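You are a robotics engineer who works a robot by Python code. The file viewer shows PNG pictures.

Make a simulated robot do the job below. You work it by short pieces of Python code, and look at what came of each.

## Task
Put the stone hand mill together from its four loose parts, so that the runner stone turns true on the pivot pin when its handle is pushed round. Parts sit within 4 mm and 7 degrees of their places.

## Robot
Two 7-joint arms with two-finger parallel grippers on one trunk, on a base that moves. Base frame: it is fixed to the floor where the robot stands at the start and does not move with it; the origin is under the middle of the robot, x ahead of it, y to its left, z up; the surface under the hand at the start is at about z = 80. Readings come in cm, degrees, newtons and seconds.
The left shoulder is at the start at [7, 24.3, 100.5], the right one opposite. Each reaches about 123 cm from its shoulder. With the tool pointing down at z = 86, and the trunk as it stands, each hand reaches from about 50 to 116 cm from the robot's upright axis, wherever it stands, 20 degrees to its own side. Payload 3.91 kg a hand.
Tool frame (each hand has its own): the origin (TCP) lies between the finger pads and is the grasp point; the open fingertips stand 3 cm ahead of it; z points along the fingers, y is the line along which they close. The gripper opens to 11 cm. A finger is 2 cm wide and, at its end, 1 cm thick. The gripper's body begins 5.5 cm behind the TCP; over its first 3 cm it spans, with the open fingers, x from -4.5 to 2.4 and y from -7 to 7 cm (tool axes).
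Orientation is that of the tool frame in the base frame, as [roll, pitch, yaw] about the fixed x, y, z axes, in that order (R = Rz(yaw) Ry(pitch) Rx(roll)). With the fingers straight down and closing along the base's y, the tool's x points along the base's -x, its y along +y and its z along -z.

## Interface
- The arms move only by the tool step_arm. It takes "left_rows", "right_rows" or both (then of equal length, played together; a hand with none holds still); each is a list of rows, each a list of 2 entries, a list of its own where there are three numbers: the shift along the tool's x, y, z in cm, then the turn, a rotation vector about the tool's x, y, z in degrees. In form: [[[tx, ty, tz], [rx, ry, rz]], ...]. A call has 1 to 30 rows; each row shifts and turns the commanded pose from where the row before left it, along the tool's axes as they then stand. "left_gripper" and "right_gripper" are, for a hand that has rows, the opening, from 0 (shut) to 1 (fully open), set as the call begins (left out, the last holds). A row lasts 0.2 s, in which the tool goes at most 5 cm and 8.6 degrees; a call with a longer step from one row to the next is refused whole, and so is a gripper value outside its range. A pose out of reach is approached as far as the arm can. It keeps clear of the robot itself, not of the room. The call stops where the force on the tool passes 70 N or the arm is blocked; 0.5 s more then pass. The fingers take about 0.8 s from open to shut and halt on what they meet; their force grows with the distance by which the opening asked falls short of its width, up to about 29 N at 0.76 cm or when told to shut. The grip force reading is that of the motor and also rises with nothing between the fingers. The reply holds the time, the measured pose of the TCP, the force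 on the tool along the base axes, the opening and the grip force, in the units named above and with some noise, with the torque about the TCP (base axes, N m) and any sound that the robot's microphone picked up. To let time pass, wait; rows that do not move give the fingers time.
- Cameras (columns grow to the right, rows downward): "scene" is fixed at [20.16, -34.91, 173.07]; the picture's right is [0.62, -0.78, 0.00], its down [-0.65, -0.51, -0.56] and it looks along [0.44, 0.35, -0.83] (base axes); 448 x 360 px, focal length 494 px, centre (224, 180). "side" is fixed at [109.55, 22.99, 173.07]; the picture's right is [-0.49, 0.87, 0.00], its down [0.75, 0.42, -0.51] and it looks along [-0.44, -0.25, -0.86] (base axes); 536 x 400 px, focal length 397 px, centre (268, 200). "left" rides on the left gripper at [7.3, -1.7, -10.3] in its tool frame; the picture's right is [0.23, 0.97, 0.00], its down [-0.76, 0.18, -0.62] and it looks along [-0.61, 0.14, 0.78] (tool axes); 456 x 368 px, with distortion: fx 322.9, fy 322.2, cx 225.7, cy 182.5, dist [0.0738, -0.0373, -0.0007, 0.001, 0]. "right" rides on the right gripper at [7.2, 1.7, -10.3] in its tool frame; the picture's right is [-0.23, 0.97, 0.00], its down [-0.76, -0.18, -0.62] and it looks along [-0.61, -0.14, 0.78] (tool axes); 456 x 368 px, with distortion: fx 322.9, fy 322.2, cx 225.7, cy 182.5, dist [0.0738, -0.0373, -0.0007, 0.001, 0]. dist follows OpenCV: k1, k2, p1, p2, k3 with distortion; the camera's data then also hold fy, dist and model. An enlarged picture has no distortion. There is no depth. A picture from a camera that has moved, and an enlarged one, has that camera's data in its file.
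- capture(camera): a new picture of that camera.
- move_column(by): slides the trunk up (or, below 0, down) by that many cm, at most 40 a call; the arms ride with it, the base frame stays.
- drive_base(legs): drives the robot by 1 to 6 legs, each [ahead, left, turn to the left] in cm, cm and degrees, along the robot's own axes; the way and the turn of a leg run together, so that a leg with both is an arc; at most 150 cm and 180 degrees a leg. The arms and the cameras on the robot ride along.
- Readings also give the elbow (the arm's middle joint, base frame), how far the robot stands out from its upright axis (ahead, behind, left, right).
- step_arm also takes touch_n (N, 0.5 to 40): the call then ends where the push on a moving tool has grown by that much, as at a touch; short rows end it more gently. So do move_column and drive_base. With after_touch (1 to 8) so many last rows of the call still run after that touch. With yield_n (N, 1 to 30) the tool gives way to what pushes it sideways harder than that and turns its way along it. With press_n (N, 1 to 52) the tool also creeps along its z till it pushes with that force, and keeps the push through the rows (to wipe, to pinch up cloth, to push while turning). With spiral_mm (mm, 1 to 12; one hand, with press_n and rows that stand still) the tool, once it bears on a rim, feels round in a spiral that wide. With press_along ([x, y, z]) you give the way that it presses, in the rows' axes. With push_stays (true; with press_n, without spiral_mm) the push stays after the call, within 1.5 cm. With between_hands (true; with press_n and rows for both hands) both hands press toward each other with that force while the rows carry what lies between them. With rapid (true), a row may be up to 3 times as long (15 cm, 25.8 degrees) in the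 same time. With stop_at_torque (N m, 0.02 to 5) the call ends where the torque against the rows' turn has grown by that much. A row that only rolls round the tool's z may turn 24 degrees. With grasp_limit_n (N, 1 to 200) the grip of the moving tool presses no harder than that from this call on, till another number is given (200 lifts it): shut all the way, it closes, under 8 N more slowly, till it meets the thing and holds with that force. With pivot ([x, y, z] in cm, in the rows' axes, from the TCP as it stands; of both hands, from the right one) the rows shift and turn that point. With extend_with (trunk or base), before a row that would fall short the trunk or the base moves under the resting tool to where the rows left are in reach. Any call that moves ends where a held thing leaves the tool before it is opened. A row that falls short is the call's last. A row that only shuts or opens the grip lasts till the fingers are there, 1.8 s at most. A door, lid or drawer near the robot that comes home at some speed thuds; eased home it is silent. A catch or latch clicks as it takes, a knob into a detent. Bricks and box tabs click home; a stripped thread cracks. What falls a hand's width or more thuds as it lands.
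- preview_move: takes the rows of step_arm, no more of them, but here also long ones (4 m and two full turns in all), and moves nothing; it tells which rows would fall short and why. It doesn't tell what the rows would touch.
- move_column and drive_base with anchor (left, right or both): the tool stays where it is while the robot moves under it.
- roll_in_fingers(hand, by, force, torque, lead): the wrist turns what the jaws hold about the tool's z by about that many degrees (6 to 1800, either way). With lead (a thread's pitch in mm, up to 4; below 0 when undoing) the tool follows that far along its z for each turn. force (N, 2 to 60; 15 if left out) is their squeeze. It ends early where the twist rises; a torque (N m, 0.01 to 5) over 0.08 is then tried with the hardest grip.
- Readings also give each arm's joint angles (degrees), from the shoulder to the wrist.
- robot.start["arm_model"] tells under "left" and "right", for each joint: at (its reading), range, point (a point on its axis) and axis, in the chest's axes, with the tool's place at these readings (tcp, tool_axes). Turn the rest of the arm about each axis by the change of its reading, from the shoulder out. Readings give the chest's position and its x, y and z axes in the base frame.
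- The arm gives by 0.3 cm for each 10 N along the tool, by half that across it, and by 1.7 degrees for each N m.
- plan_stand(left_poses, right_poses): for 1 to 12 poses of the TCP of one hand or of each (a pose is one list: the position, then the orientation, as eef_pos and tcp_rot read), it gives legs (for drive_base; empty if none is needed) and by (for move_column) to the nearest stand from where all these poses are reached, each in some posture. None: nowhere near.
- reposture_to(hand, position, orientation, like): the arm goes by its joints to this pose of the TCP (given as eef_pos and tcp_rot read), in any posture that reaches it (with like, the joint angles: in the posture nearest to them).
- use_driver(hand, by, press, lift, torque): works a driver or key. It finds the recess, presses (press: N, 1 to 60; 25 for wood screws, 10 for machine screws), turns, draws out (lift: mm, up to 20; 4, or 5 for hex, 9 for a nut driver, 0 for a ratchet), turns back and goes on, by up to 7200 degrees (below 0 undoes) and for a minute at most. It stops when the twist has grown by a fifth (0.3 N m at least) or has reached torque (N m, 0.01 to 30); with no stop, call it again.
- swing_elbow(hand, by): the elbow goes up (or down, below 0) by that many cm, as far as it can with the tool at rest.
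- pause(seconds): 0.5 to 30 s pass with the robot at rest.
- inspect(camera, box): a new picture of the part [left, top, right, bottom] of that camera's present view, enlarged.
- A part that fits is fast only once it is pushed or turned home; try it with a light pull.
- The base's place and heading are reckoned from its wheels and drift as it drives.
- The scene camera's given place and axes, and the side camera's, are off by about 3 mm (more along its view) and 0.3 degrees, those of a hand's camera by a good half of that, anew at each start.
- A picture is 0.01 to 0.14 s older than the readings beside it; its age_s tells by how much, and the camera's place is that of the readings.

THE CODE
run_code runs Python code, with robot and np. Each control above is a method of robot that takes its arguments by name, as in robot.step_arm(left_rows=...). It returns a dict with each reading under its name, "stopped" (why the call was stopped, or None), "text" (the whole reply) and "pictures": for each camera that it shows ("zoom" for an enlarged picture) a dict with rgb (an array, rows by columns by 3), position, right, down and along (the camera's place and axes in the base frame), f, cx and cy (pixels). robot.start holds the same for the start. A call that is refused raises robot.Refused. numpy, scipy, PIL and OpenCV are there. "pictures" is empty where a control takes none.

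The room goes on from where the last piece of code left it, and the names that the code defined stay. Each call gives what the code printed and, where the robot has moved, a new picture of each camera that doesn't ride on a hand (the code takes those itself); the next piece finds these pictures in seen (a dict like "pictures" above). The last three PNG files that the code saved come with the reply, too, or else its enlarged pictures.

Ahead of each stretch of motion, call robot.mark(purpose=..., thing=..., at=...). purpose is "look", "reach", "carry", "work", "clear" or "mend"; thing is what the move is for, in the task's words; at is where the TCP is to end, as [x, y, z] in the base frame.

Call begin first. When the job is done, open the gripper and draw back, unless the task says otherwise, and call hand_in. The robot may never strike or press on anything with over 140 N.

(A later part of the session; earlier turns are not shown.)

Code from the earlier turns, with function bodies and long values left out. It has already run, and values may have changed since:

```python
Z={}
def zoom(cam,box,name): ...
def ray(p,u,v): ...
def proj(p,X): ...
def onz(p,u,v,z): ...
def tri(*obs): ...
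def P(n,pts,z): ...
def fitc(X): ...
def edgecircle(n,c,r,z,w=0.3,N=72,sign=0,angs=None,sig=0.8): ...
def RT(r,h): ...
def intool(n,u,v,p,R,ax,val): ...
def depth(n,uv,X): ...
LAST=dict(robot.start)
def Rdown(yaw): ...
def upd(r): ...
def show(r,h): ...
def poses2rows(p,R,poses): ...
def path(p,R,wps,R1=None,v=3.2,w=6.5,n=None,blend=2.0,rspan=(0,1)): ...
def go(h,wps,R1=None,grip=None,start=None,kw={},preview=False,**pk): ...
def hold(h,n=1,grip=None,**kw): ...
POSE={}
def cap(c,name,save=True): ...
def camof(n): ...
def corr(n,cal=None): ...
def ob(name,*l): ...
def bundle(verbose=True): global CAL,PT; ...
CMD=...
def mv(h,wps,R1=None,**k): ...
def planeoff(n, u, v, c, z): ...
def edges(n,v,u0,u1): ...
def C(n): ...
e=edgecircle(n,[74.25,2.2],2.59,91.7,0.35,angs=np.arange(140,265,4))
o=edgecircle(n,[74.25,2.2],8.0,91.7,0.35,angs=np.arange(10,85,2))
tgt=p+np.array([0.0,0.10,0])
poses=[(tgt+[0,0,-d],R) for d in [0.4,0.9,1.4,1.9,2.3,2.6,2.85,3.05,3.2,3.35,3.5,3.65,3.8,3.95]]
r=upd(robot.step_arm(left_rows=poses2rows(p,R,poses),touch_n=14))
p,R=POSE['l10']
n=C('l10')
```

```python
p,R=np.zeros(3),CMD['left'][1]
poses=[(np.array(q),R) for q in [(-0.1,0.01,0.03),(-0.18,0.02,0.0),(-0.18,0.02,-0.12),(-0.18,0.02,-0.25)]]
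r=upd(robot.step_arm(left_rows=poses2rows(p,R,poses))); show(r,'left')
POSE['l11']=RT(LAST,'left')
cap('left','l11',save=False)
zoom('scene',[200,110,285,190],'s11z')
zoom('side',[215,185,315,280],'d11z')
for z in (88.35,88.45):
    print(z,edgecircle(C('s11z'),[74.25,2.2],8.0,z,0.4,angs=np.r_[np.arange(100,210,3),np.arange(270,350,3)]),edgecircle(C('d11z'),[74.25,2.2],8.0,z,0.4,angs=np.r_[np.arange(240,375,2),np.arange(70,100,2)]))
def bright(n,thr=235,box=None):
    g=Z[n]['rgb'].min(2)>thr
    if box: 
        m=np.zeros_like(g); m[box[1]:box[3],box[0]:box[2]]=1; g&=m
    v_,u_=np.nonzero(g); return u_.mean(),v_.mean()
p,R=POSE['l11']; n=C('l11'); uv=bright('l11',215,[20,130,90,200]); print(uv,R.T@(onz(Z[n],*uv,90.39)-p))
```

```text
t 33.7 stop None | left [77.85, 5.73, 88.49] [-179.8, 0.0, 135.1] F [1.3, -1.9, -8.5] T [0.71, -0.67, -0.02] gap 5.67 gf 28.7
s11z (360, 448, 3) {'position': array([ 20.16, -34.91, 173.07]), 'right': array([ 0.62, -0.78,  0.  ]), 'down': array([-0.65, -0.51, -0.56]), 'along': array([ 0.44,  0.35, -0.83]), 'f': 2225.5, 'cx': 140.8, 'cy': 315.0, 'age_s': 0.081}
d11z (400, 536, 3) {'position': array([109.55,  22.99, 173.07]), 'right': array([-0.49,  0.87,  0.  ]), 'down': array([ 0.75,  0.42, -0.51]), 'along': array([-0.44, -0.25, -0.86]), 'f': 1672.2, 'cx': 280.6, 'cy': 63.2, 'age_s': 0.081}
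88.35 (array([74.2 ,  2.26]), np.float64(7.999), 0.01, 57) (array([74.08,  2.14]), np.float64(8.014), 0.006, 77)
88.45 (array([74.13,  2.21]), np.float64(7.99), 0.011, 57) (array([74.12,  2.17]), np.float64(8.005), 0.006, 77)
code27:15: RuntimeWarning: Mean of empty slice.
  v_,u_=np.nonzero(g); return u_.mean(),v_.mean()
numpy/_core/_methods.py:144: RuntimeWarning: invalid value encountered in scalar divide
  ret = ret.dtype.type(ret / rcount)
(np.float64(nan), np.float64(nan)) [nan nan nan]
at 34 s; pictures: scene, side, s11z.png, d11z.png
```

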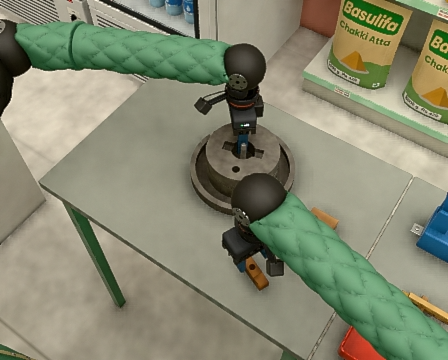

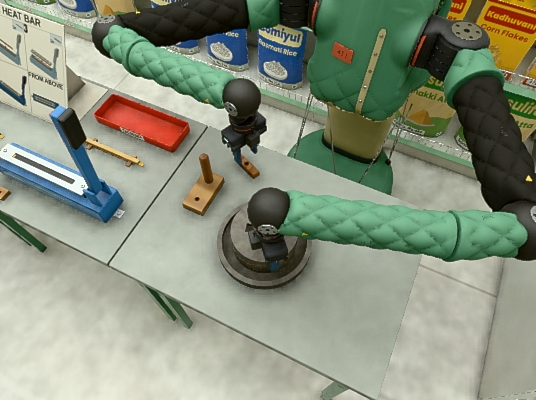

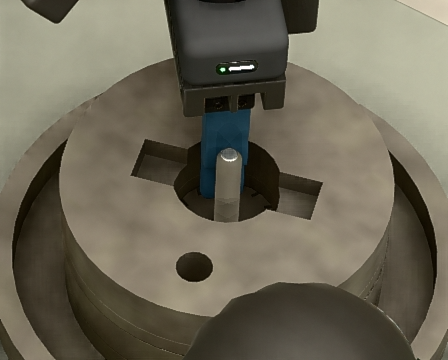

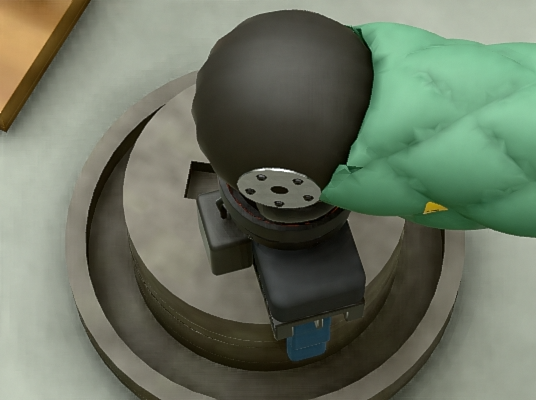

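```python
g=Z['l11']['rgb'].astype(float).mean(2)[130:200,20:90]; m=g>g.max()-25; v_,u_=np.nonzero(m); uv=(u_.mean()+20,v_.mean()+130)
print(uv,R.T@(onz(Z['l11c'],*uv,90.39)-p))
robot.mark(purpose='clear',thing='runner stone',at=[77.9,5.8,96])
r=hold('left',2,grip=6.05/11.02)
POSE['l12']=RT(LAST,'left')
cap('left','l12')
zoom('left',[0,60,200,220],'l12z')
```

```text
(np.float64(57.21293800539083), np.float64(172.85175202156336)) [ 0.22 -5.36 -1.88]
t 36.3 stop None | left [77.94, 6.05, 88.41] [-179.7, -0.1, 135.1] F [-0.5, 0.9, 0.2] T [0.02, 0.01, 0.01] gap 6.05 gf 0.0
l12z (373, 456, 3) {'position': array([71.6 , 10.03, 98.86]), 'right': array([ 0.53,  0.85, -0.  ]), 'down': array([ 0.67, -0.41,  0.62]), 'along': array([ 0.53, -0.33, -0.79]), 'f': 755.8, 'cx': 515.6, 'cy': 284.3, 'age_s': 0.029}
at 36 s; pictures: scene, side, l12.png, l12z.png
```

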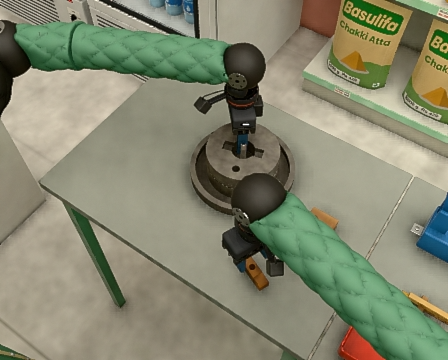

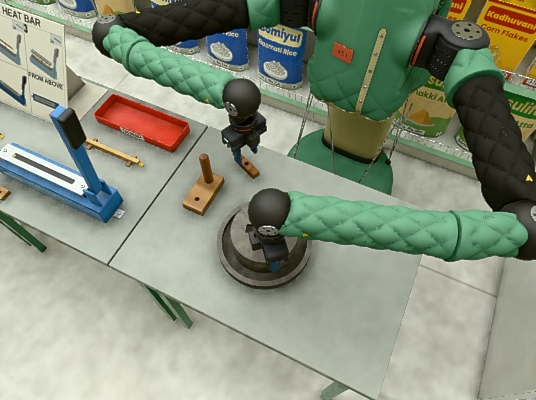

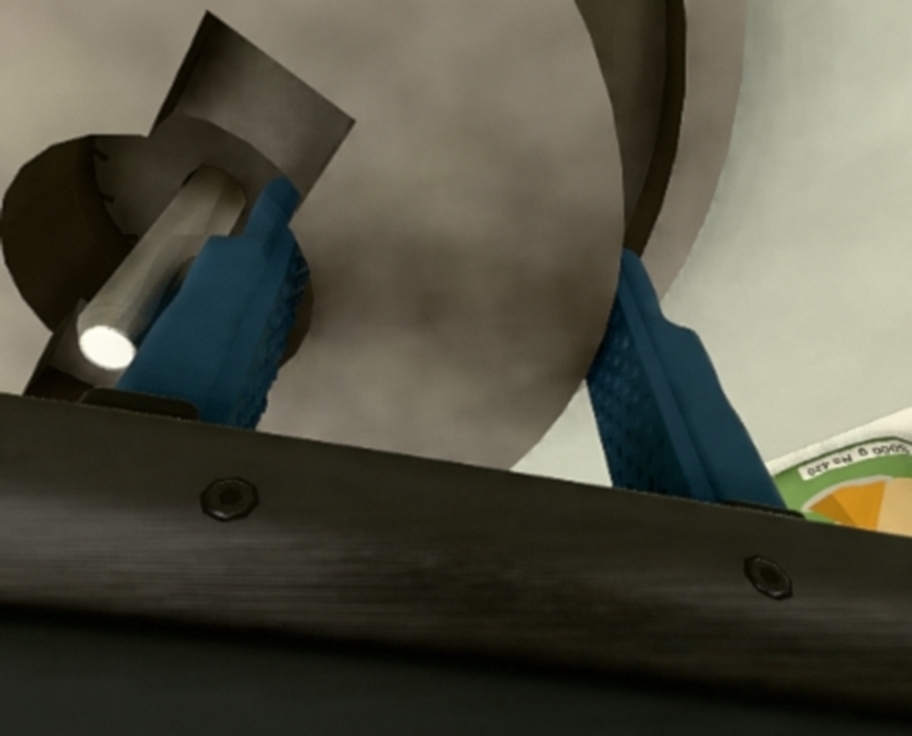

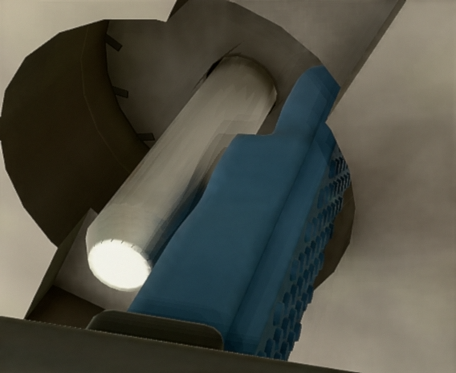

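```python
p,R=RT(LAST,'left'); R=CMD['left'][1]; p=np.array([77.92,5.92,88.4])
poses=[(p+np.array([0.02,0.02,d]),R) for d in [0.3,0.9,1.7,2.7,3.9,5.3,6.8]]
q=poses[-1][0]; PARK=np.array([76,27,103.])
tail=path(q,R,[q+[0,0,4],PARK],R,v=3.2,blend=3.5)
poses+=tail[1:]
robot.mark(purpose='clear',thing='runner stone',at=list(map(float,PARK)))
r=upd(robot.step_arm(left_rows=poses2rows(p,R,poses))); show(r,'left'); CMD['left']=(PARK,R)
zoom('scene',[215,128,273,178],'s13z')
zoom('side',[232,200,298,250],'d13z')
zoom('side',[215,185,315,280],'d13w')
```

```text
t 40.8 stop None | left [75.8, 26.97, 102.72] [-179.7, -0.3, 135.3] F [-1.1, -0.2, 0.9] T [-0.02, -0.01, 0.02] gap 6.05 gf 0.1
s13z (360, 448, 3) {'position': array([ 20.16, -34.91, 173.07]), 'right': array([ 0.62, -0.78,  0.  ]), 'down': array([-0.65, -0.51, -0.56]), 'along': array([ 0.44,  0.35, -0.83]), 'f': 3560.7, 'cx': 80.0, 'cy': 374.4, 'age_s': 0.105}
d13z (400, 536, 3) {'position': array([109.55,  22.99, 173.07]), 'right': array([-0.49,  0.87,  0.  ]), 'down': array([ 0.75,  0.42, -0.51]), 'along': array([-0.44, -0.25, -0.86]), 'f': 3177.1, 'cx': 292.0, 'cy': 0.0, 'age_s': 0.105}
d13w (400, 536, 3) {'position': array([109.55,  22.99, 173.07]), 'right': array([-0.49,  0.87,  0.  ]), 'down': array([ 0.75,  0.42, -0.51]), 'along': array([-0.44, -0.25, -0.86]), 'f': 1672.2, 'cx': 280.6, 'cy': 63.2, 'age_s': 0.105}
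at 41 s; pictures: scene, side, s13z.png, d13z.png, d13w.png
```

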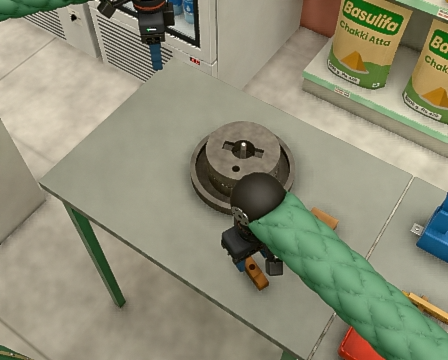

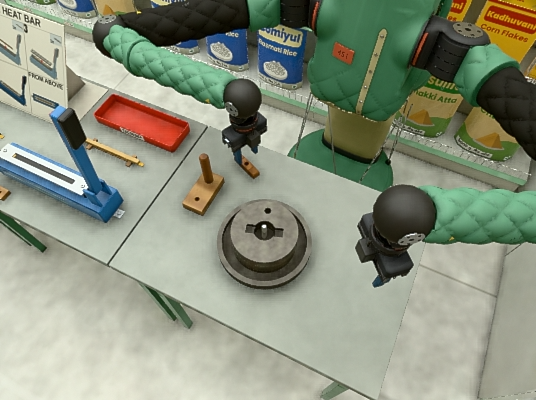

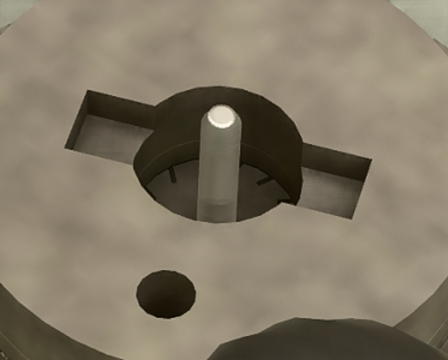

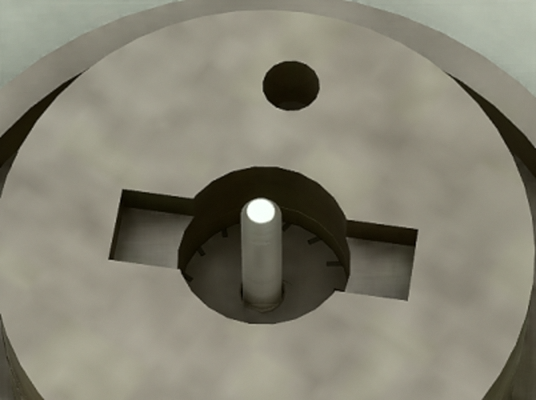

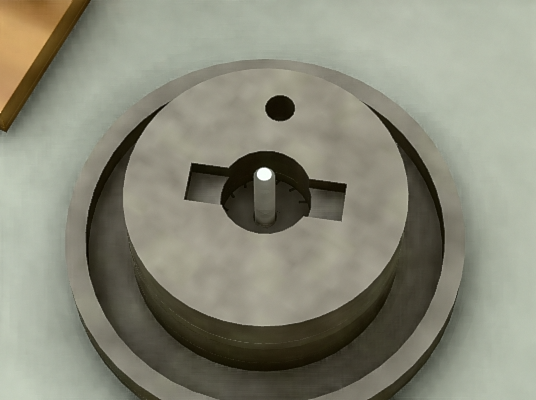

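```python
s,d=C('s13z'),C('d13z')
print('pin',tri((s,221.5,116),(d,260.5,210)))
cs=[tri((s,*a),(d,*b))[0] for a,b in [((87,90),(408,300)),((65,148),(418.5,229)),((373.5,159),(108,259.5)),((352,219.5),(122,189))]]
cs=np.array(cs);print(cs,cs.mean(0)); v=cs[0]+cs[1]-cs[2]-cs[3]; SA=np.degrees(np.arctan2(v[1],v[0])); print(SA,np.linalg.norm(v)/2)
print(edgecircle(C('d13w'),[74.15,2.15],8,88.39,0.3),edgecircle(d,[69.1,0.3],0.85,88.39,0.3),edgecircle(s,[69.1,0.3],0.85,88.39,0.3))
r=robot.pause if False else None
p,R=RT(LAST,'right'); print(p,LAST['right_tcp_rot'])
zoom('right',[160,0,290,175],'r13z'); POSE['r13z']=(p,R)
n=C('r13z')
e=edgecircle(n,[55.9,-13.95],0.66,82.0,0.3); print(e,R.T@(np.r_[e[0],82]-p))
```

```text
pin (array([74.15,  2.13, 90.42]), array([0.01, 0.01]))
[[73.75  6.83 88.43]
 [71.58  6.   88.44]
 [76.92 -1.51 88.44]
 [74.71 -2.33 88.44]] [74.24  2.25 88.44]
110.70401867865523 8.911905874206974
(array([74.2 ,  2.23]), np.float64(8.01), 0.009, 57) (array([69.14,  0.34]), np.float64(0.863), 0.005, 72) (array([69.22,  0.38]), np.float64(0.866), 0.005, 72)
[ 55.88 -13.78  88.34] [-179.9, -0.1, -110.0]
r13z (373, 456, 3) {'position': array([ 51.7 , -20.03,  98.61]), 'right': array([-0.84,  0.54, -0.  ]), 'down': array([0.43, 0.66, 0.62]), 'along': array([ 0.34,  0.52, -0.78]), 'f': 700.1, 'cx': 229.4, 'cy': 388.6, 'age_s': 0.021}
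(array([ 55.81, -13.9 ]), np.float64(0.662), 0.004, 72) [0.12 0.04 6.34]
at 41 s; pictures: r13z.png
```

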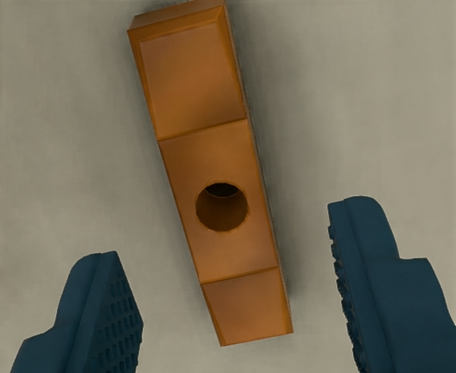

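```python
q=np.array([R.T@(onz(Z[n],u_,v_,82.0)-p) for u_,v_ in [(158.5,141),(247.5,119),(200.5,284),(277.5,267),(221,346),(293,333)]]); print(q)
p0,R0=CMD['right']
tgt=p0+R0@np.array([0.1,-0.03,0]); tgt[2]=p0[2]-(88.3-83.7)
robot.mark(purpose='reach',thing='rynd (wooden cross bar)',at=[55.85,-13.9,83.7])
r=mv('right',[tgt],R0,v=2.0,grip=0.33)
r=hold('right',1,grip=0.0)
POSE['r14z']=RT(LAST,'right')
zoom('right',[130,0,330,215],'r14z')
```

```text
[[ 2.09 -1.04  6.35]
 [ 2.12  1.14  6.34]
 [-1.91 -1.02  6.34]
 [-1.87  1.12  6.33]
 [-4.05 -0.95  6.33]
 [-4.06  1.17  6.33]]
t 41.9 stop None | right [55.6, -13.98, 83.6] [180.0, -0.2, -110.0] F [1.1, -0.1, -0.7] T [0.01, -0.04, 0.01] gap 3.61 gf 0.2
t 42.7 stop None | right [55.76, -13.92, 83.56] [180.0, -0.2, -110.0] F [1.0, -0.4, -0.1] T [-0.01, -0.02, 0.02] gap 2.08 gf 29.2
r14z (373, 456, 3) {'position': array([ 51.82, -20.13,  94.11]), 'right': array([-0.84,  0.55, -0.  ]), 'down': array([0.43, 0.66, 0.62]), 'along': array([ 0.34,  0.52, -0.78]), 'f': 568.0, 'cx': 220.6, 'cy': 315.2, 'age_s': 0.031}
at 43 s; pictures: scene, side, r14z.png
```

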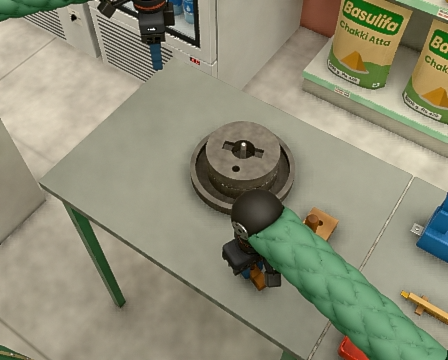

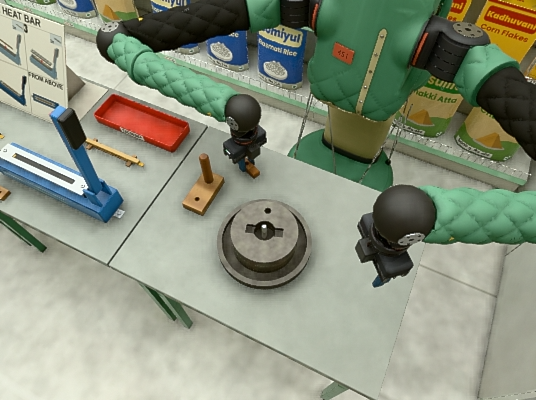

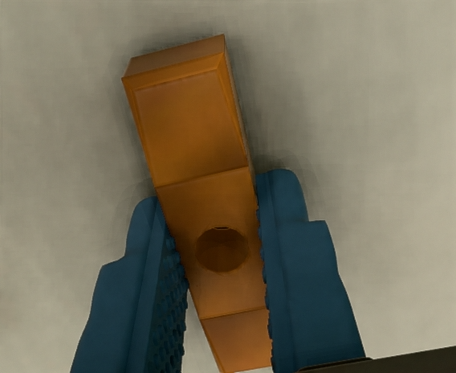

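```python
p,R=POSE['r14z']; n=C('r14z')
e=edgecircle(n,[55.8,-13.9],0.66,82.0,0.25); HT=R.T@(np.r_[e[0],82]-p); print(e,HT)
p0,R0=CMD['right']
robot.mark(purpose='carry',thing='rynd (wooden cross bar)',at=[74.17,2.17,90.8])
off=p0-np.array([55.7,-13.95,83.58]); print(off)
T=np.array([74.17,2.17,94.7])+off*[0.5,0.5,1]
r=mv('right',[[p0[0],p0[1],96],[T[0],T[1],96.6],T],Rdown(110.7),blend=[7,1.6],v=3.0,rspan=(0.15,0.9))
POSE['r15z']=RT(LAST,'right')
zoom('right',[110,0,350,215],'r15z')
zoom('scene',[212,120,276,175],'s15z')
zoom('side',[230,200,300,255],'d15z')
```

```text
(array([ 55.83, -13.76]), np.float64(0.677), 0.01, 67) [-0.18 -0.01  1.56]
[ 0.19 -0.1  -0.18]
t 47.0 stop None | right [74.1, 2.22, 94.62] [179.8, -0.1, -69.2] F [-0.5, 0.6, -0.8] T [0.02, 0.02, 0.0] gap 2.08 gf 28.6
r15z (373, 456, 3) {'position': array([ 75.19,  -5.09, 105.16]), 'right': array([-0.99, -0.13,  0.  ]), 'down': array([-0.1 ,  0.78,  0.62]), 'along': array([-0.08,  0.61, -0.78]), 'f': 568.0, 'cx': 220.8, 'cy': 315.2, 'age_s': 0.048}
s15z (360, 448, 3) {'position': array([ 20.16, -34.91, 173.07]), 'right': array([ 0.62, -0.78,  0.  ]), 'down': array([-0.65, -0.51, -0.56]), 'along': array([ 0.44,  0.35, -0.83]), 'f': 3237.0, 'cx': 93.1, 'cy': 392.7, 'age_s': 0.065}
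d15z (400, 536, 3) {'position': array([109.55,  22.99, 173.07]), 'right': array([-0.49,  0.87,  0.  ]), 'down': array([ 0.75,  0.42, -0.51]), 'along': array([-0.44, -0.25, -0.86]), 'f': 2888.3, 'cx': 289.8, 'cy': 0.0, 'age_s': 0.065}
at 47 s; pictures: scene, side, r15z.png, s15z.png, d15z.png
```

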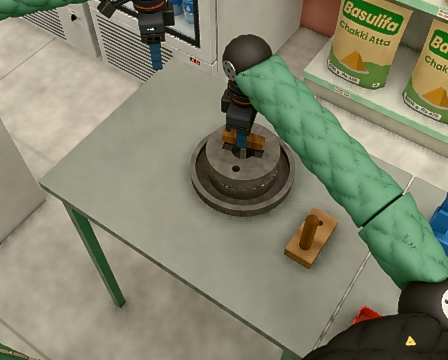

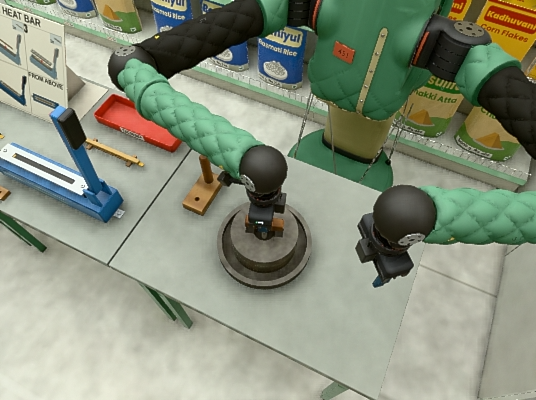

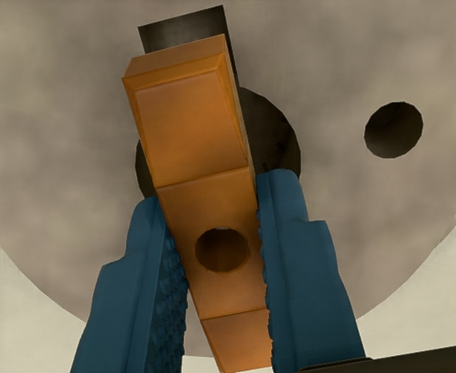

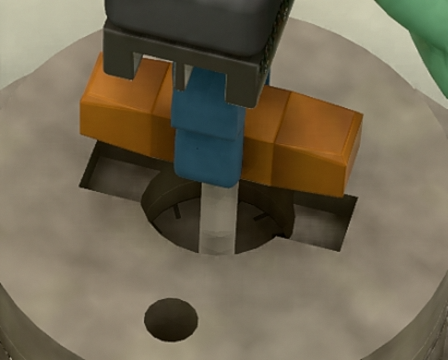

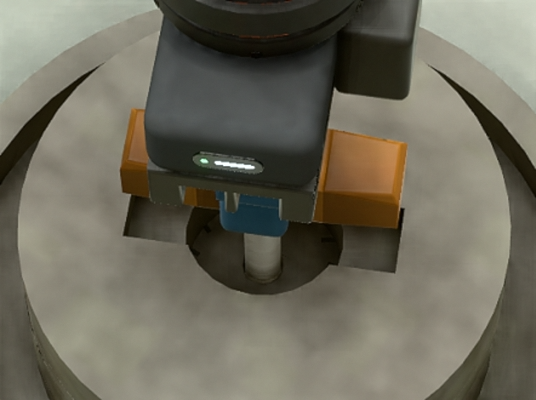

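```python
a=np.radians(110.7); ea=np.array([np.cos(a),np.sin(a),0]); ec=np.array([np.sin(a),-np.cos(a),0]); PIN=np.array([74.15,2.13,0])
def loc(X): return np.array([(X-PIN)@ea,(X-PIN)@ec,X[2]])
s,d=C('s15z'),C('d15z')
for z in (91.0,91.1,91.2):
    print(z,[loc(onz(Z[s],*q,z)) for q in [(80,133),(343,198)]],[loc(onz(Z[d],*q,z)) for q in [(399,229),(121,193)]])
print('slot',[loc(onz(Z[s],*q,88.44)) for q in [(79,187),(340,252)]],[loc(onz(Z[d],*q,88.44)) for q in [(395,273),(122,236)]])
p,R=POSE['r15z']; n=C('r15z')
print('hand: handle hole',loc(np.r_[edgecircle(n,[69.2,0.35],0.86,88.44,0.3)[0],88.44]),'true',loc(np.array([69.18,0.36,88.44])))
print('hand: slot corners',[loc(onz(Z[n],*q,88.44)) for q in [(138,27),(223,4)]])
print('hand: rynd hole',loc(p+R@HT), 'end bottom',[loc(onz(Z[n],*q,91.08)) for q in [(131,58),(225,34)]])
print('hand: mid lines',[loc(onz(Z[n],*q,93.08)) for q in [(155,188),(248,166),(200,320)]])
```

```text
91.0 [array([ 4.53, -0.83, 91.  ]), array([-4.25, -0.86, 91.  ])] [array([ 4.55,  0.96, 91.  ]), array([-4.33,  1.01, 91.  ])]
91.1 [array([ 4.51, -0.9 , 91.1 ]), array([-4.26, -0.93, 91.1 ])] [array([ 4.55,  1.01, 91.1 ]), array([-4.32,  1.06, 91.1 ])]
91.2 [array([ 4.48, -0.98, 91.2 ]), array([-4.27, -1.01, 91.2 ])] [array([ 4.56,  1.06, 91.2 ]), array([-4.3 ,  1.11, 91.2 ])]
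slot [array([ 4.51, -1.04, 88.44]), array([-4.37, -1.06, 88.44])] [array([ 4.55,  1.3 , 88.44]), array([-4.38,  1.3 , 88.44])]
hand: handle hole [ 0.11 -5.37 88.44] true [ 0.1  -5.27 88.44]
hand: slot corners [array([-4.33,  1.24, 88.44]), array([-4.35, -1.12, 88.44])]
hand: rynd hole [ 0.28 -0.01 93.06] end bottom [array([-4.17,  1.15, 91.08]), array([-4.18, -1.12, 91.08])]
hand: mid lines [array([-1.75,  1.12, 93.08]), array([-1.79, -1.11, 93.08]), array([ 2.33,  1.06, 93.08])]
at 47 s; pictures: none, as the robot has not moved
```

```python
p,R=CMD['right']
tgt=p-0.11*ea-0.01*ec
poses=[(tgt+[0,0,-d_],R) for d_ in [0.3,0.65,1.0,1.4,1.8,2.2,2.55,2.9,3.25,3.6,3.9,4.2,4.5,4.8]]
r=upd(robot.step_arm(right_rows=poses2rows(p,R,poses),touch_n=10)); show(r,'right')
POSE['r16z']=RT(LAST,'right')
zoom('right',[110,0,350,215],'r16z')
zoom('scene',[212,120,276,175],'s16z')
zoom('side',[230,200,300,255],'d16z')
```

```text
t 49.5 stop stopped in row 10 (right hand): the force on the tool changed by as much as was asked; the commanded pose now lies on the row's line, as far along as the tool got | right [74.18, 2.22, 92.12] [179.8, -0.2, -69.2] F [0.1, 1.5, 2.0] T [-0.07, -0.02, 0.03] gap 2.08 gf 29.0
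r16z (373, 456, 3) {'position': array([ 75.2 ,  -5.13, 102.61]), 'right': array([-0.99, -0.13,  0.  ]), 'down': array([-0.1 ,  0.78,  0.62]), 'along': array([-0.08,  0.61, -0.78]), 'f': 568.0, 'cx': 220.8, 'cy': 315.2, 'age_s': 0.045}
s16z (360, 448, 3) {'position': array([ 20.16, -34.91, 173.07]), 'right': array([ 0.62, -0.78,  0.  ]), 'down': array([-0.65, -0.51, -0.56]), 'along': array([ 0.44,  0.35, -0.83]), 'f': 3237.0, 'cx': 93.1, 'cy': 392.7, 'age_s': 0.062}
d16z (400, 536, 3) {'position': array([109.55,  22.99, 173.07]), 'right': array([-0.49,  0.87,  0.  ]), 'down': array([ 0.75,  0.42, -0.51]), 'along': array([-0.44, -0.25, -0.86]), 'f': 2888.3, 'cx': 289.8, 'cy': 0.0, 'age_s': 0.062}
at 50 s; pictures: scene, side, r16z.png, s16z.png, d16z.png
```

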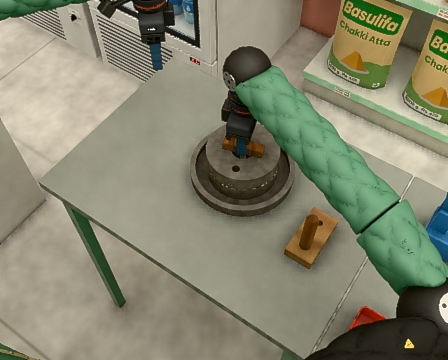

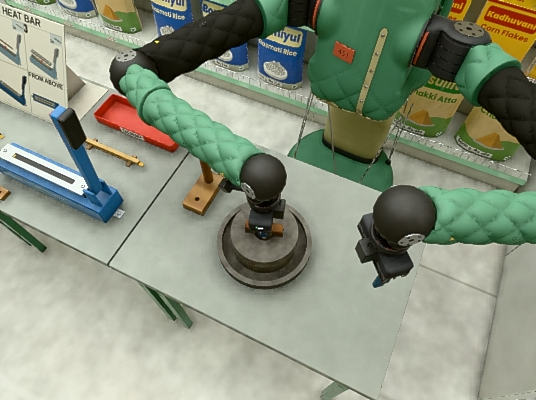

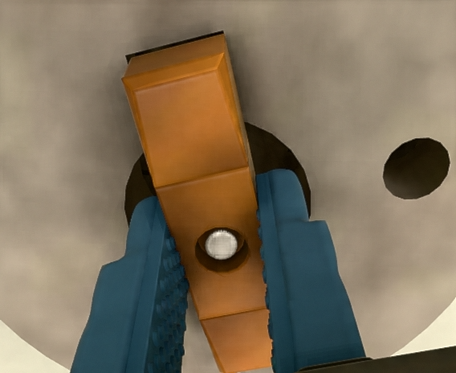

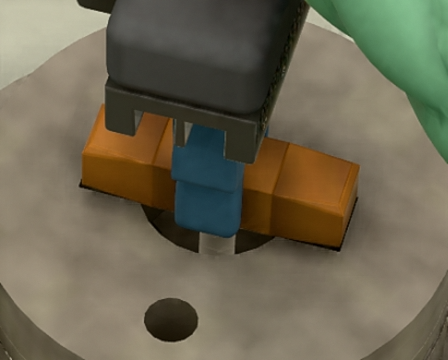

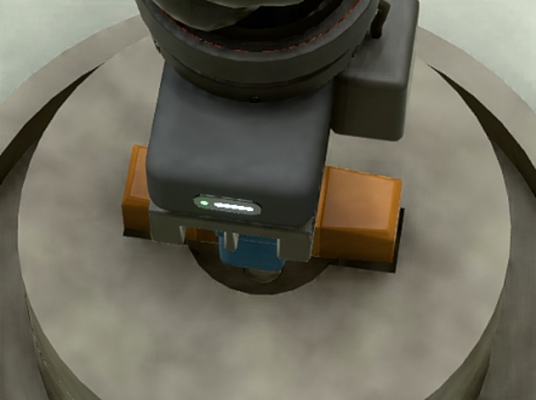

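```python
zoom('right',[150,0,260,60],'r16a')
zoom('scene',[248,140,272,162],'s16a')
zoom('side',[240,214,288,242],'d16a')
```

```text
r16a (373, 456, 3) {'position': array([ 75.2 ,  -5.13, 102.61]), 'right': array([-0.99, -0.13,  0.  ]), 'down': array([-0.1 ,  0.78,  0.62]), 'along': array([-0.08,  0.61, -0.78]), 'f': 1354.8, 'cx': 313.6, 'cy': 774.9, 'age_s': 0.045}
s16a (360, 448, 3) {'position': array([ 20.16, -34.91, 173.07]), 'right': array([ 0.62, -0.78,  0.  ]), 'down': array([-0.65, -0.51, -0.56]), 'along': array([ 0.44,  0.35, -0.83]), 'f': 7912.7, 'cx': -352.0, 'cy': 644.0, 'age_s': 0.062}
d16a (400, 536, 3) {'position': array([109.55,  22.99, 173.07]), 'right': array([-0.49,  0.87,  0.  ]), 'down': array([ 0.75,  0.42, -0.51]), 'along': array([-0.44, -0.25, -0.86]), 'f': 4434.7, 'cx': 312.7, 'cy': -112.7, 'age_s': 0.062}
at 50 s; pictures: r16a.png, s16a.png, d16a.png
```

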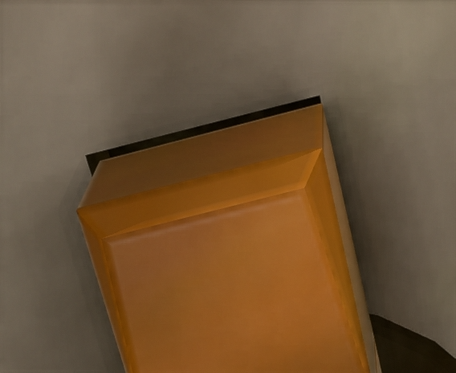

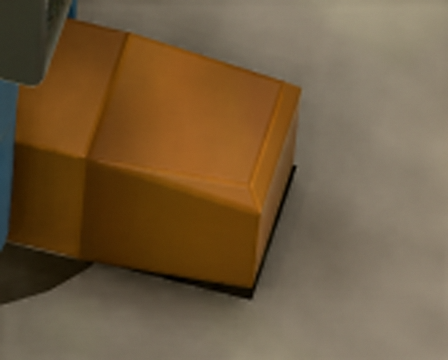

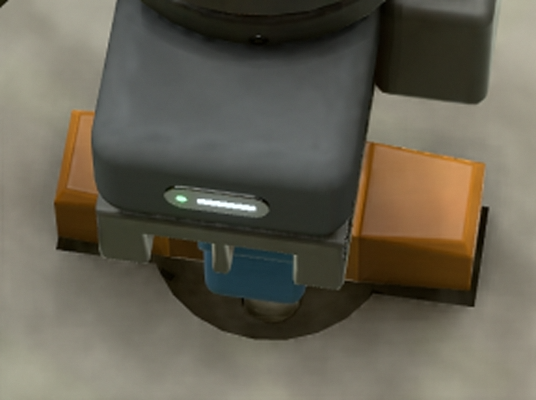

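```python
n,s,d=C('r16a'),C('s16a'),C('d16a'); s2=C('s16z')
print('slot hand',[loc(onz(Z[n],*q,88.44)) for q in [(85,155),(320,96)]])
print('slot scene',[loc(onz(Z[s],*q,88.44)) for q in [(252,298),(296,166)]],loc(onz(Z[s2],79,187,88.44)))
print('slot side',[loc(onz(Z[d],*q,88.44)) for q in [(56,250),(475,306)]])
for z in (88.44,88.5,88.55,88.6,88.7):
    print(z,'hand',[loc(onz(Z[n],*q,z))[:2] for q in [(100,161),(322,104)]],'scene',loc(onz(Z[s],252,289,z))[:2],loc(onz(Z[s2],81.5,181,z))[:2],'side',[loc(onz(Z[d],*q,z))[:2] for q in [(57,234),(471,290)]])
```

```text
slot hand [array([-4.3 ,  1.29, 88.44]), array([-4.3 , -1.1 , 88.44])]
slot scene [array([-4.36, -1.03, 88.44]), array([-4.36,  1.28, 88.44])] [ 4.51 -1.04 88.44]
slot side [array([-4.36,  1.31, 88.44]), array([ 4.56,  1.28, 88.44])]
88.44 hand [array([-4.21,  1.16]), array([-4.23, -1.1 ])] scene [-4.33 -0.89] [ 4.5  -0.78] side [array([-4.4 ,  0.94]), array([4.43, 0.93])]
88.5 hand [array([-4.23,  1.15]), array([-4.24, -1.11])] scene [-4.33 -0.93] [ 4.49 -0.82] side [array([-4.39,  0.96]), array([4.43, 0.96])]
88.55 hand [array([-4.24,  1.14]), array([-4.25, -1.11])] scene [-4.34 -0.97] [ 4.48 -0.86] side [array([-4.39,  0.99]), array([4.44, 0.98])]
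88.6 hand [array([-4.25,  1.13]), array([-4.26, -1.11])] scene [-4.35 -1.  ] [ 4.47 -0.9 ] side [array([-4.38,  1.01]), array([4.44, 1.01])]
88.7 hand [array([-4.27,  1.11]), array([-4.28, -1.12])] scene [-4.36 -1.08] [ 4.44 -0.97] side [array([-4.37,  1.06]), array([4.44, 1.05])]
at 50 s; pictures: none, as the robot has not moved
```

```python
p=np.zeros(3); R=CMD['right'][1]; R2=Rdown(111.0)
sh=0.12*ec+0.05*ea
poses=[(sh*0.6+[0,0,0.04],R2),(sh+[0,0,0.02],R2)]+[(sh+[0,0,-d_],R2) for d_ in [0.2,0.45,0.75,1.05,1.35,1.6,1.85,2.1,2.3]]
r=upd(robot.step_arm(right_rows=poses2rows(p,R,poses),touch_n=12)); show(r,'right')
POSE['r17z']=RT(LAST,'right')
zoom('right',[110,0,350,215],'r17z')
zoom('scene',[212,120,276,175],'s17z')
zoom('side',[230,200,300,255],'d17z')
```

```text
t 52.1 stop stopped in row 10 (right hand): the force on the tool changed by as much as was asked; the commanded pose now lies on the row's line, as far along as the tool got | right [74.21, 2.12, 90.99] [-179.7, -0.2, -69.3] F [1.8, 0.6, 0.8] T [0.03, -0.01, 0.01] gap 2.08 gf 28.9
r17z (373, 456, 3) {'position': array([ 75.1 ,  -5.28, 101.44]), 'right': array([-0.99, -0.13, -0.  ]), 'down': array([-0.11,  0.78,  0.62]), 'along': array([-0.08,  0.62, -0.78]), 'f': 568.0, 'cx': 220.8, 'cy': 315.2, 'age_s': 0.043}
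s17z (360, 448, 3) {'position': array([ 20.16, -34.91, 173.07]), 'right': array([ 0.62, -0.78,  0.  ]), 'down': array([-0.65, -0.51, -0.56]), 'along': array([ 0.44,  0.35, -0.83]), 'f': 3237.0, 'cx': 93.1, 'cy': 392.7, 'age_s': 0.059}
d17z (400, 536, 3) {'position': array([109.55,  22.99, 173.07]), 'right': array([-0.49,  0.87,  0.  ]), 'down': array([ 0.75,  0.42, -0.51]), 'along': array([-0.44, -0.25, -0.86]), 'f': 2888.3, 'cx': 289.8, 'cy': 0.0, 'age_s': 0.059}
at 52 s; pictures: scene, side, r17z.png, s17z.png, d17z.png
```

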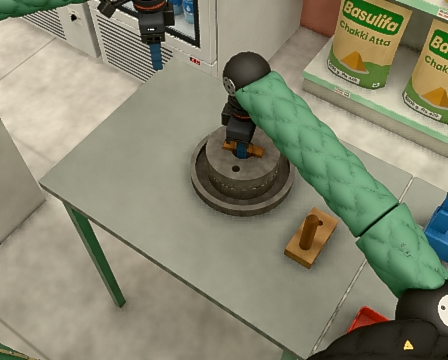

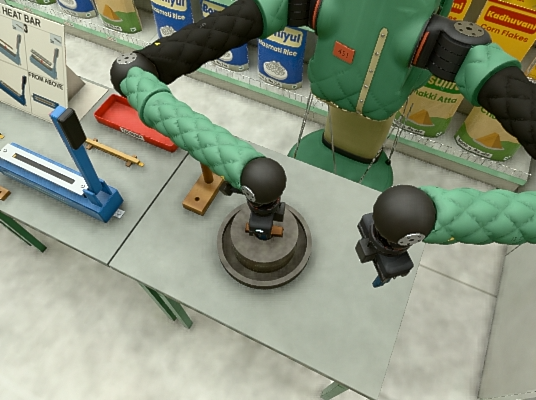

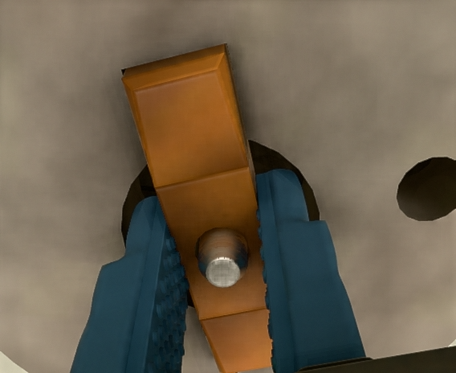

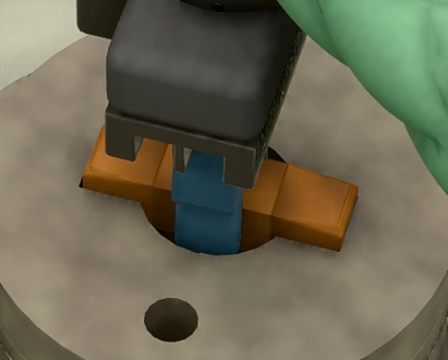

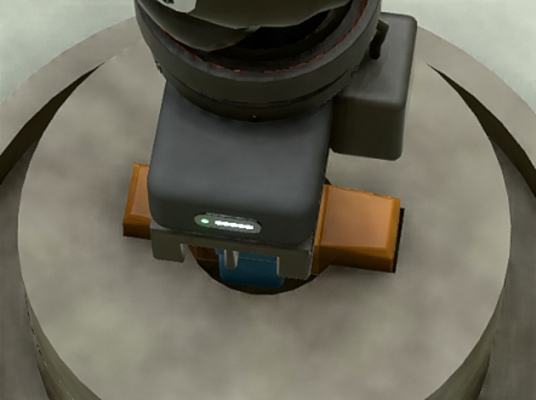

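```python
zoom('scene',[283,203,343,270],'s17h')
zoom('side',[175,145,235,220],'d17h')
print(tri((C('s_hold'),196,111),(C('d_parts'),180,77)), tri((C('s_parts'),319,80),(C('d_parts'),180,77)))
for n,v,a_,b_ in [('s_hold',150,148,229),('s_hold',200,133,211),('s_hold',250,118,196),('d_parts',110,162,209),('d_parts',150,172,218),('d_parts',185,181,225)]:
    e=edges(n,v,a_,b_); C(n); print(n,v,np.round(e,1),planeoff(n,np.mean(e),v,np.array([66.05,-19.6]),88))
```

```text
s17h (360, 448, 3) {'position': array([ 20.16, -34.91, 173.07]), 'right': array([ 0.62, -0.78,  0.  ]), 'down': array([-0.65, -0.51, -0.56]), 'along': array([ 0.44,  0.35, -0.83]), 'f': 2657.3, 'cx': -254.2, 'cy': -123.6, 'age_s': 0.059}
d17h (400, 536, 3) {'position': array([109.55,  22.99, 173.07]), 'right': array([-0.49,  0.87,  0.  ]), 'down': array([ 0.75,  0.42, -0.51]), 'along': array([-0.44, -0.25, -0.86]), 'f': 2118.1, 'cx': 604.0, 'cy': 293.3, 'age_s': 0.059}
(array([ 65.99, -19.66,  93.57]), array([0.03, 0.03])) (array([ 65.99, -19.64,  93.59]), array([0.02, 0.02]))
s_hold 150 [142.9 228.4] (array([-0.31,  0.95]), np.float64(-0.10675072759139238), np.float64(91.01663421312819))
s_hold 200 [129.3 211.1] (array([-0.31,  0.95]), np.float64(-0.08961003370766064), np.float64(87.69337314169329))
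s_hold 250 [115.3 194.4] (array([-0.31,  0.95]), np.float64(-0.07458135832494348), np.float64(84.1693739366674))
d_parts 110 [162.1 209.3] (array([ 0.7 , -0.71]), np.float64(0.07106767865667178), np.float64(90.73102955286382))
d_parts 150 [172.2 217.9] (array([ 0.7 , -0.71]), np.float64(0.07583557224288315), np.float64(86.91129063589817))
d_parts 185 [181.  225.3] (array([ 0.7 , -0.71]), np.float64(0.08183688895893114), np.float64(83.35869727719711))
at 52 s; pictures: s17h.png, d17h.png
```

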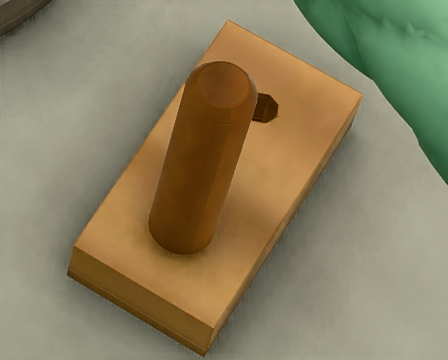

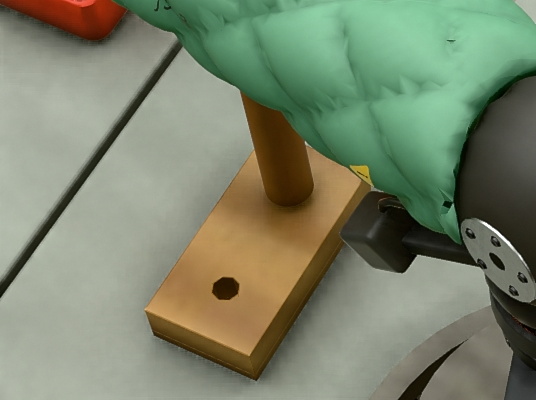

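```python
robot.mark(purpose='clear',thing='rynd (wooden cross bar)',at=[74.2,2.15,94.5])
r=hold('right',2,grip=2.5/11.02)
CMD['right']=(np.array([74.21,2.15,90.95]),Rdown(110.8))
r=mv('right',[(74.21,2.15,94.5)],n=4)
robot.mark(purpose='reach',thing='handle',at=[66.05,-19.68,91.0])
r=mv('right',[(74.21,2.15,100.5),(66.05,-19.68,101),(66.05,-19.68,95.5)],Rdown(15),grip=0.5,blend=[4,3.2],v=3.0,w=7.5,rspan=(0.0,0.92))
POSE['r18z']=RT(LAST,'right')
zoom('right',[130,40,330,220],'r18z')
zoom('scene',[212,125,276,180],'s18z')
zoom('side',[230,200,300,255],'d18z')
```

```text
t 52.8 stop None | right [74.17, 2.11, 90.94] [-179.8, -0.2, -69.3] F [2.0, 0.5, 0.6] T [0.02, -0.03, -0.01] gap 2.46 gf 0.1
t 54.1 stop None | right [74.12, 2.28, 94.29] [-179.8, -0.2, -69.3] F [-0.2, 0.2, -0.2] T [-0.03, 0.01, 0.03] gap 2.47 gf 0.1
t 58.9 stop None | right [65.94, -19.65, 95.37] [-179.9, 0.1, -164.9] F [-0.3, 0.0, -0.1] T [-0.01, 0.0, 0.01] gap 5.48 gf 0.1
r18z (373, 456, 3) {'position': array([ 58.66, -19.85, 105.76]), 'right': array([-0.03,  1.  , -0.  ]), 'down': array([0.78, 0.03, 0.63]), 'along': array([ 0.63,  0.02, -0.78]), 'f': 673.9, 'cx': 219.2, 'cy': 294.0, 'age_s': 0.037}
s18z (360, 448, 3) {'position': array([ 20.16, -34.91, 173.07]), 'right': array([ 0.62, -0.78,  0.  ]), 'down': array([-0.65, -0.51, -0.56]), 'along': array([ 0.44,  0.35, -0.83]), 'f': 3237.0, 'cx': 93.1, 'cy': 360.0, 'age_s': 0.054}
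d18z (400, 536, 3) {'position': array([109.55,  22.99, 173.07]), 'right': array([-0.49,  0.87,  0.  ]), 'down': array([ 0.75,  0.42, -0.51]), 'along': array([-0.44, -0.25, -0.86]), 'f': 2888.3, 'cx': 289.8, 'cy': 0.0, 'age_s': 0.054}
at 59 s; pictures: scene, side, r18z.png, s18z.png, d18z.png
```

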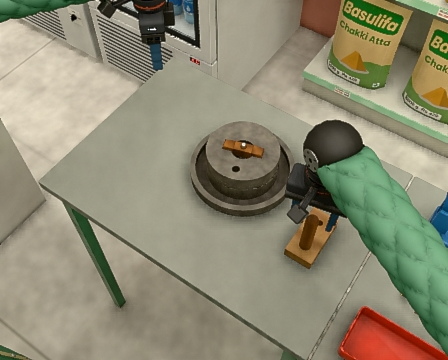

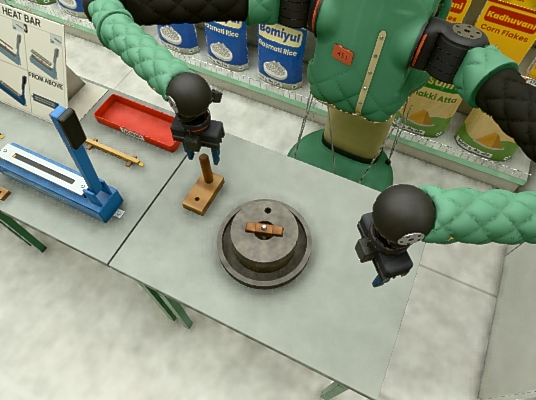

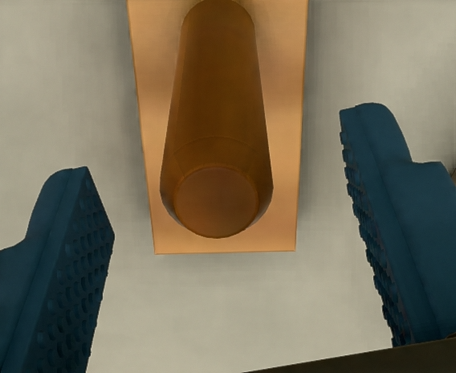

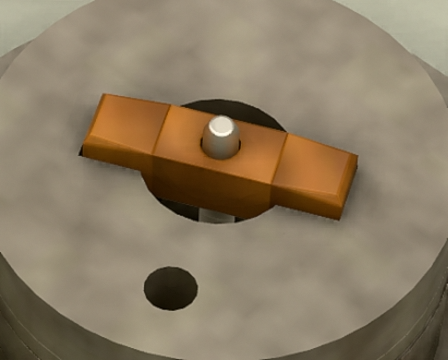

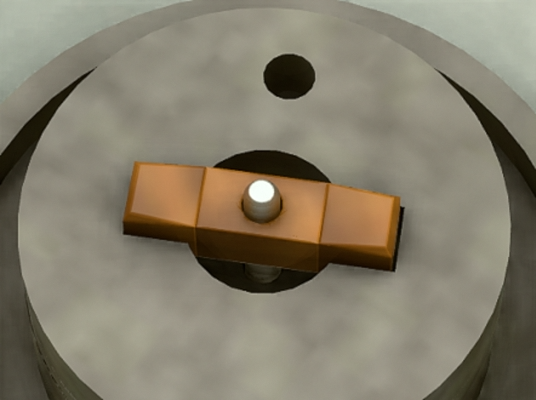

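```python
s,d=C('s18z'),C('d18z')
print('pin',tri((s,221,125),(d,261,191)))
for a_,b_ in [((171,105),(323,241)),((153,153),(329,184)),((288,133),(196,227)),((272,184),(205,167))]: print(loc(tri((s,*a_),(d,*b_))[0]))
HH=[edgecircle(x,[69.18,0.36],0.86,88.44,0.3) for x in (s,d)];print(HH)
p,R=POSE['r18z']; n=C('r18z')
e=edgecircle(n,[66.05,-19.68],0.9,93.6,0.25,angs=np.arange(100,280,5)); print(e,R.T@(np.r_[e[0],93.6]-p), R.T@(onz(Z[n],216,201,93.6)-p))
```

```text
pin (array([74.15,  2.14, 90.42]), array([0.01, 0.01]))
[ 2.07  1.02 89.48]
[ 2.02 -1.04 89.46]
[-1.96  1.09 89.42]
[-2.03 -1.08 89.43]
[(array([69.14,  0.35]), np.float64(0.862), 0.005, 72), (array([69.12,  0.33]), np.float64(0.862), 0.005, 72)]
(array([ 66.17, -19.63]), np.float64(0.992), 0.028, 36) [-0.23 -0.03  1.77] [-0.05  0.05  1.77]
at 59 s; pictures: none, as the robot has not moved
```

```python
p0,R0=CMD['right']
r=mv('right',[p0+[0.07,0,-4.3]],R0,v=2.2,grip=0.38)
r=hold('right',1,grip=0.0)
p0,R0=CMD['right']; pm,_=RT(LAST,'right')
robot.mark(purpose='carry',thing='handle',at=[69.13,0.34,97.1])
T=np.array([69.13,0.34,0])+[p0[0]-66.05,p0[1]+19.68,0]*np.array([0.5,0.5,0]); T[2]=p0[2]+(88.44-82.4)+2.4+1.0
print(T)
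r=mv('right',[[p0[0],p0[1],T[2]+1.5],[T[0],T[1],T[2]+1.5],T],R0,blend=[5,1.4],v=2.8)
POSE['r19z']=RT(LAST,'right')
zoom('right',[165,10,285,110],'r19z')
zoom('scene',[212,138,262,182],'s19z')
zoom('side',[242,185,296,227],'d19z')
```

```text
t 60.1 stop None | right [66.27, -19.83, 91.23] [-179.9, 0.1, -165.0] F [0.5, 0.0, -0.1] T [0.0, 0.01, -0.02] gap 4.19 gf 0.1
t 60.7 stop None | right [66.13, -19.7, 91.29] [180.0, 0.0, -164.9] F [-1.1, 1.8, 0.3] T [0.15, 0.08, 0.01] gap 2.37 gf 29.0
[ 69.16   0.34 100.64]
t 64.8 stop None | right [69.22, 0.38, 100.56] [-179.8, 0.0, -165.0] F [-0.8, -0.3, -0.2] T [0.02, -0.03, 0.0] gap 2.38 gf 28.9
r19z (373, 456, 3) {'position': array([ 61.86,   0.12, 111.16]), 'right': array([-0.03,  1.  , -0.  ]), 'down': array([0.78, 0.03, 0.62]), 'along': array([ 0.62,  0.02, -0.78]), 'f': 1232.2, 'cx': 230.6, 'cy': 647.7, 'age_s': 0.049}
s19z (360, 448, 3) {'position': array([ 20.16, -34.91, 173.07]), 'right': array([ 0.62, -0.78,  0.  ]), 'down': array([-0.65, -0.51, -0.56]), 'along': array([ 0.44,  0.35, -0.83]), 'f': 4046.3, 'cx': 117.6, 'cy': 343.6, 'age_s': 0.065}
d19z (400, 536, 3) {'position': array([109.55,  22.99, 173.07]), 'right': array([-0.49,  0.87,  0.  ]), 'down': array([ 0.75,  0.42, -0.51]), 'along': array([-0.44, -0.25, -0.86]), 'f': 3782.3, 'cx': 258.5, 'cy': 142.9, 'age_s': 0.065}
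at 65 s; pictures: scene, side, r19z.png, s19z.png, d19z.png
```

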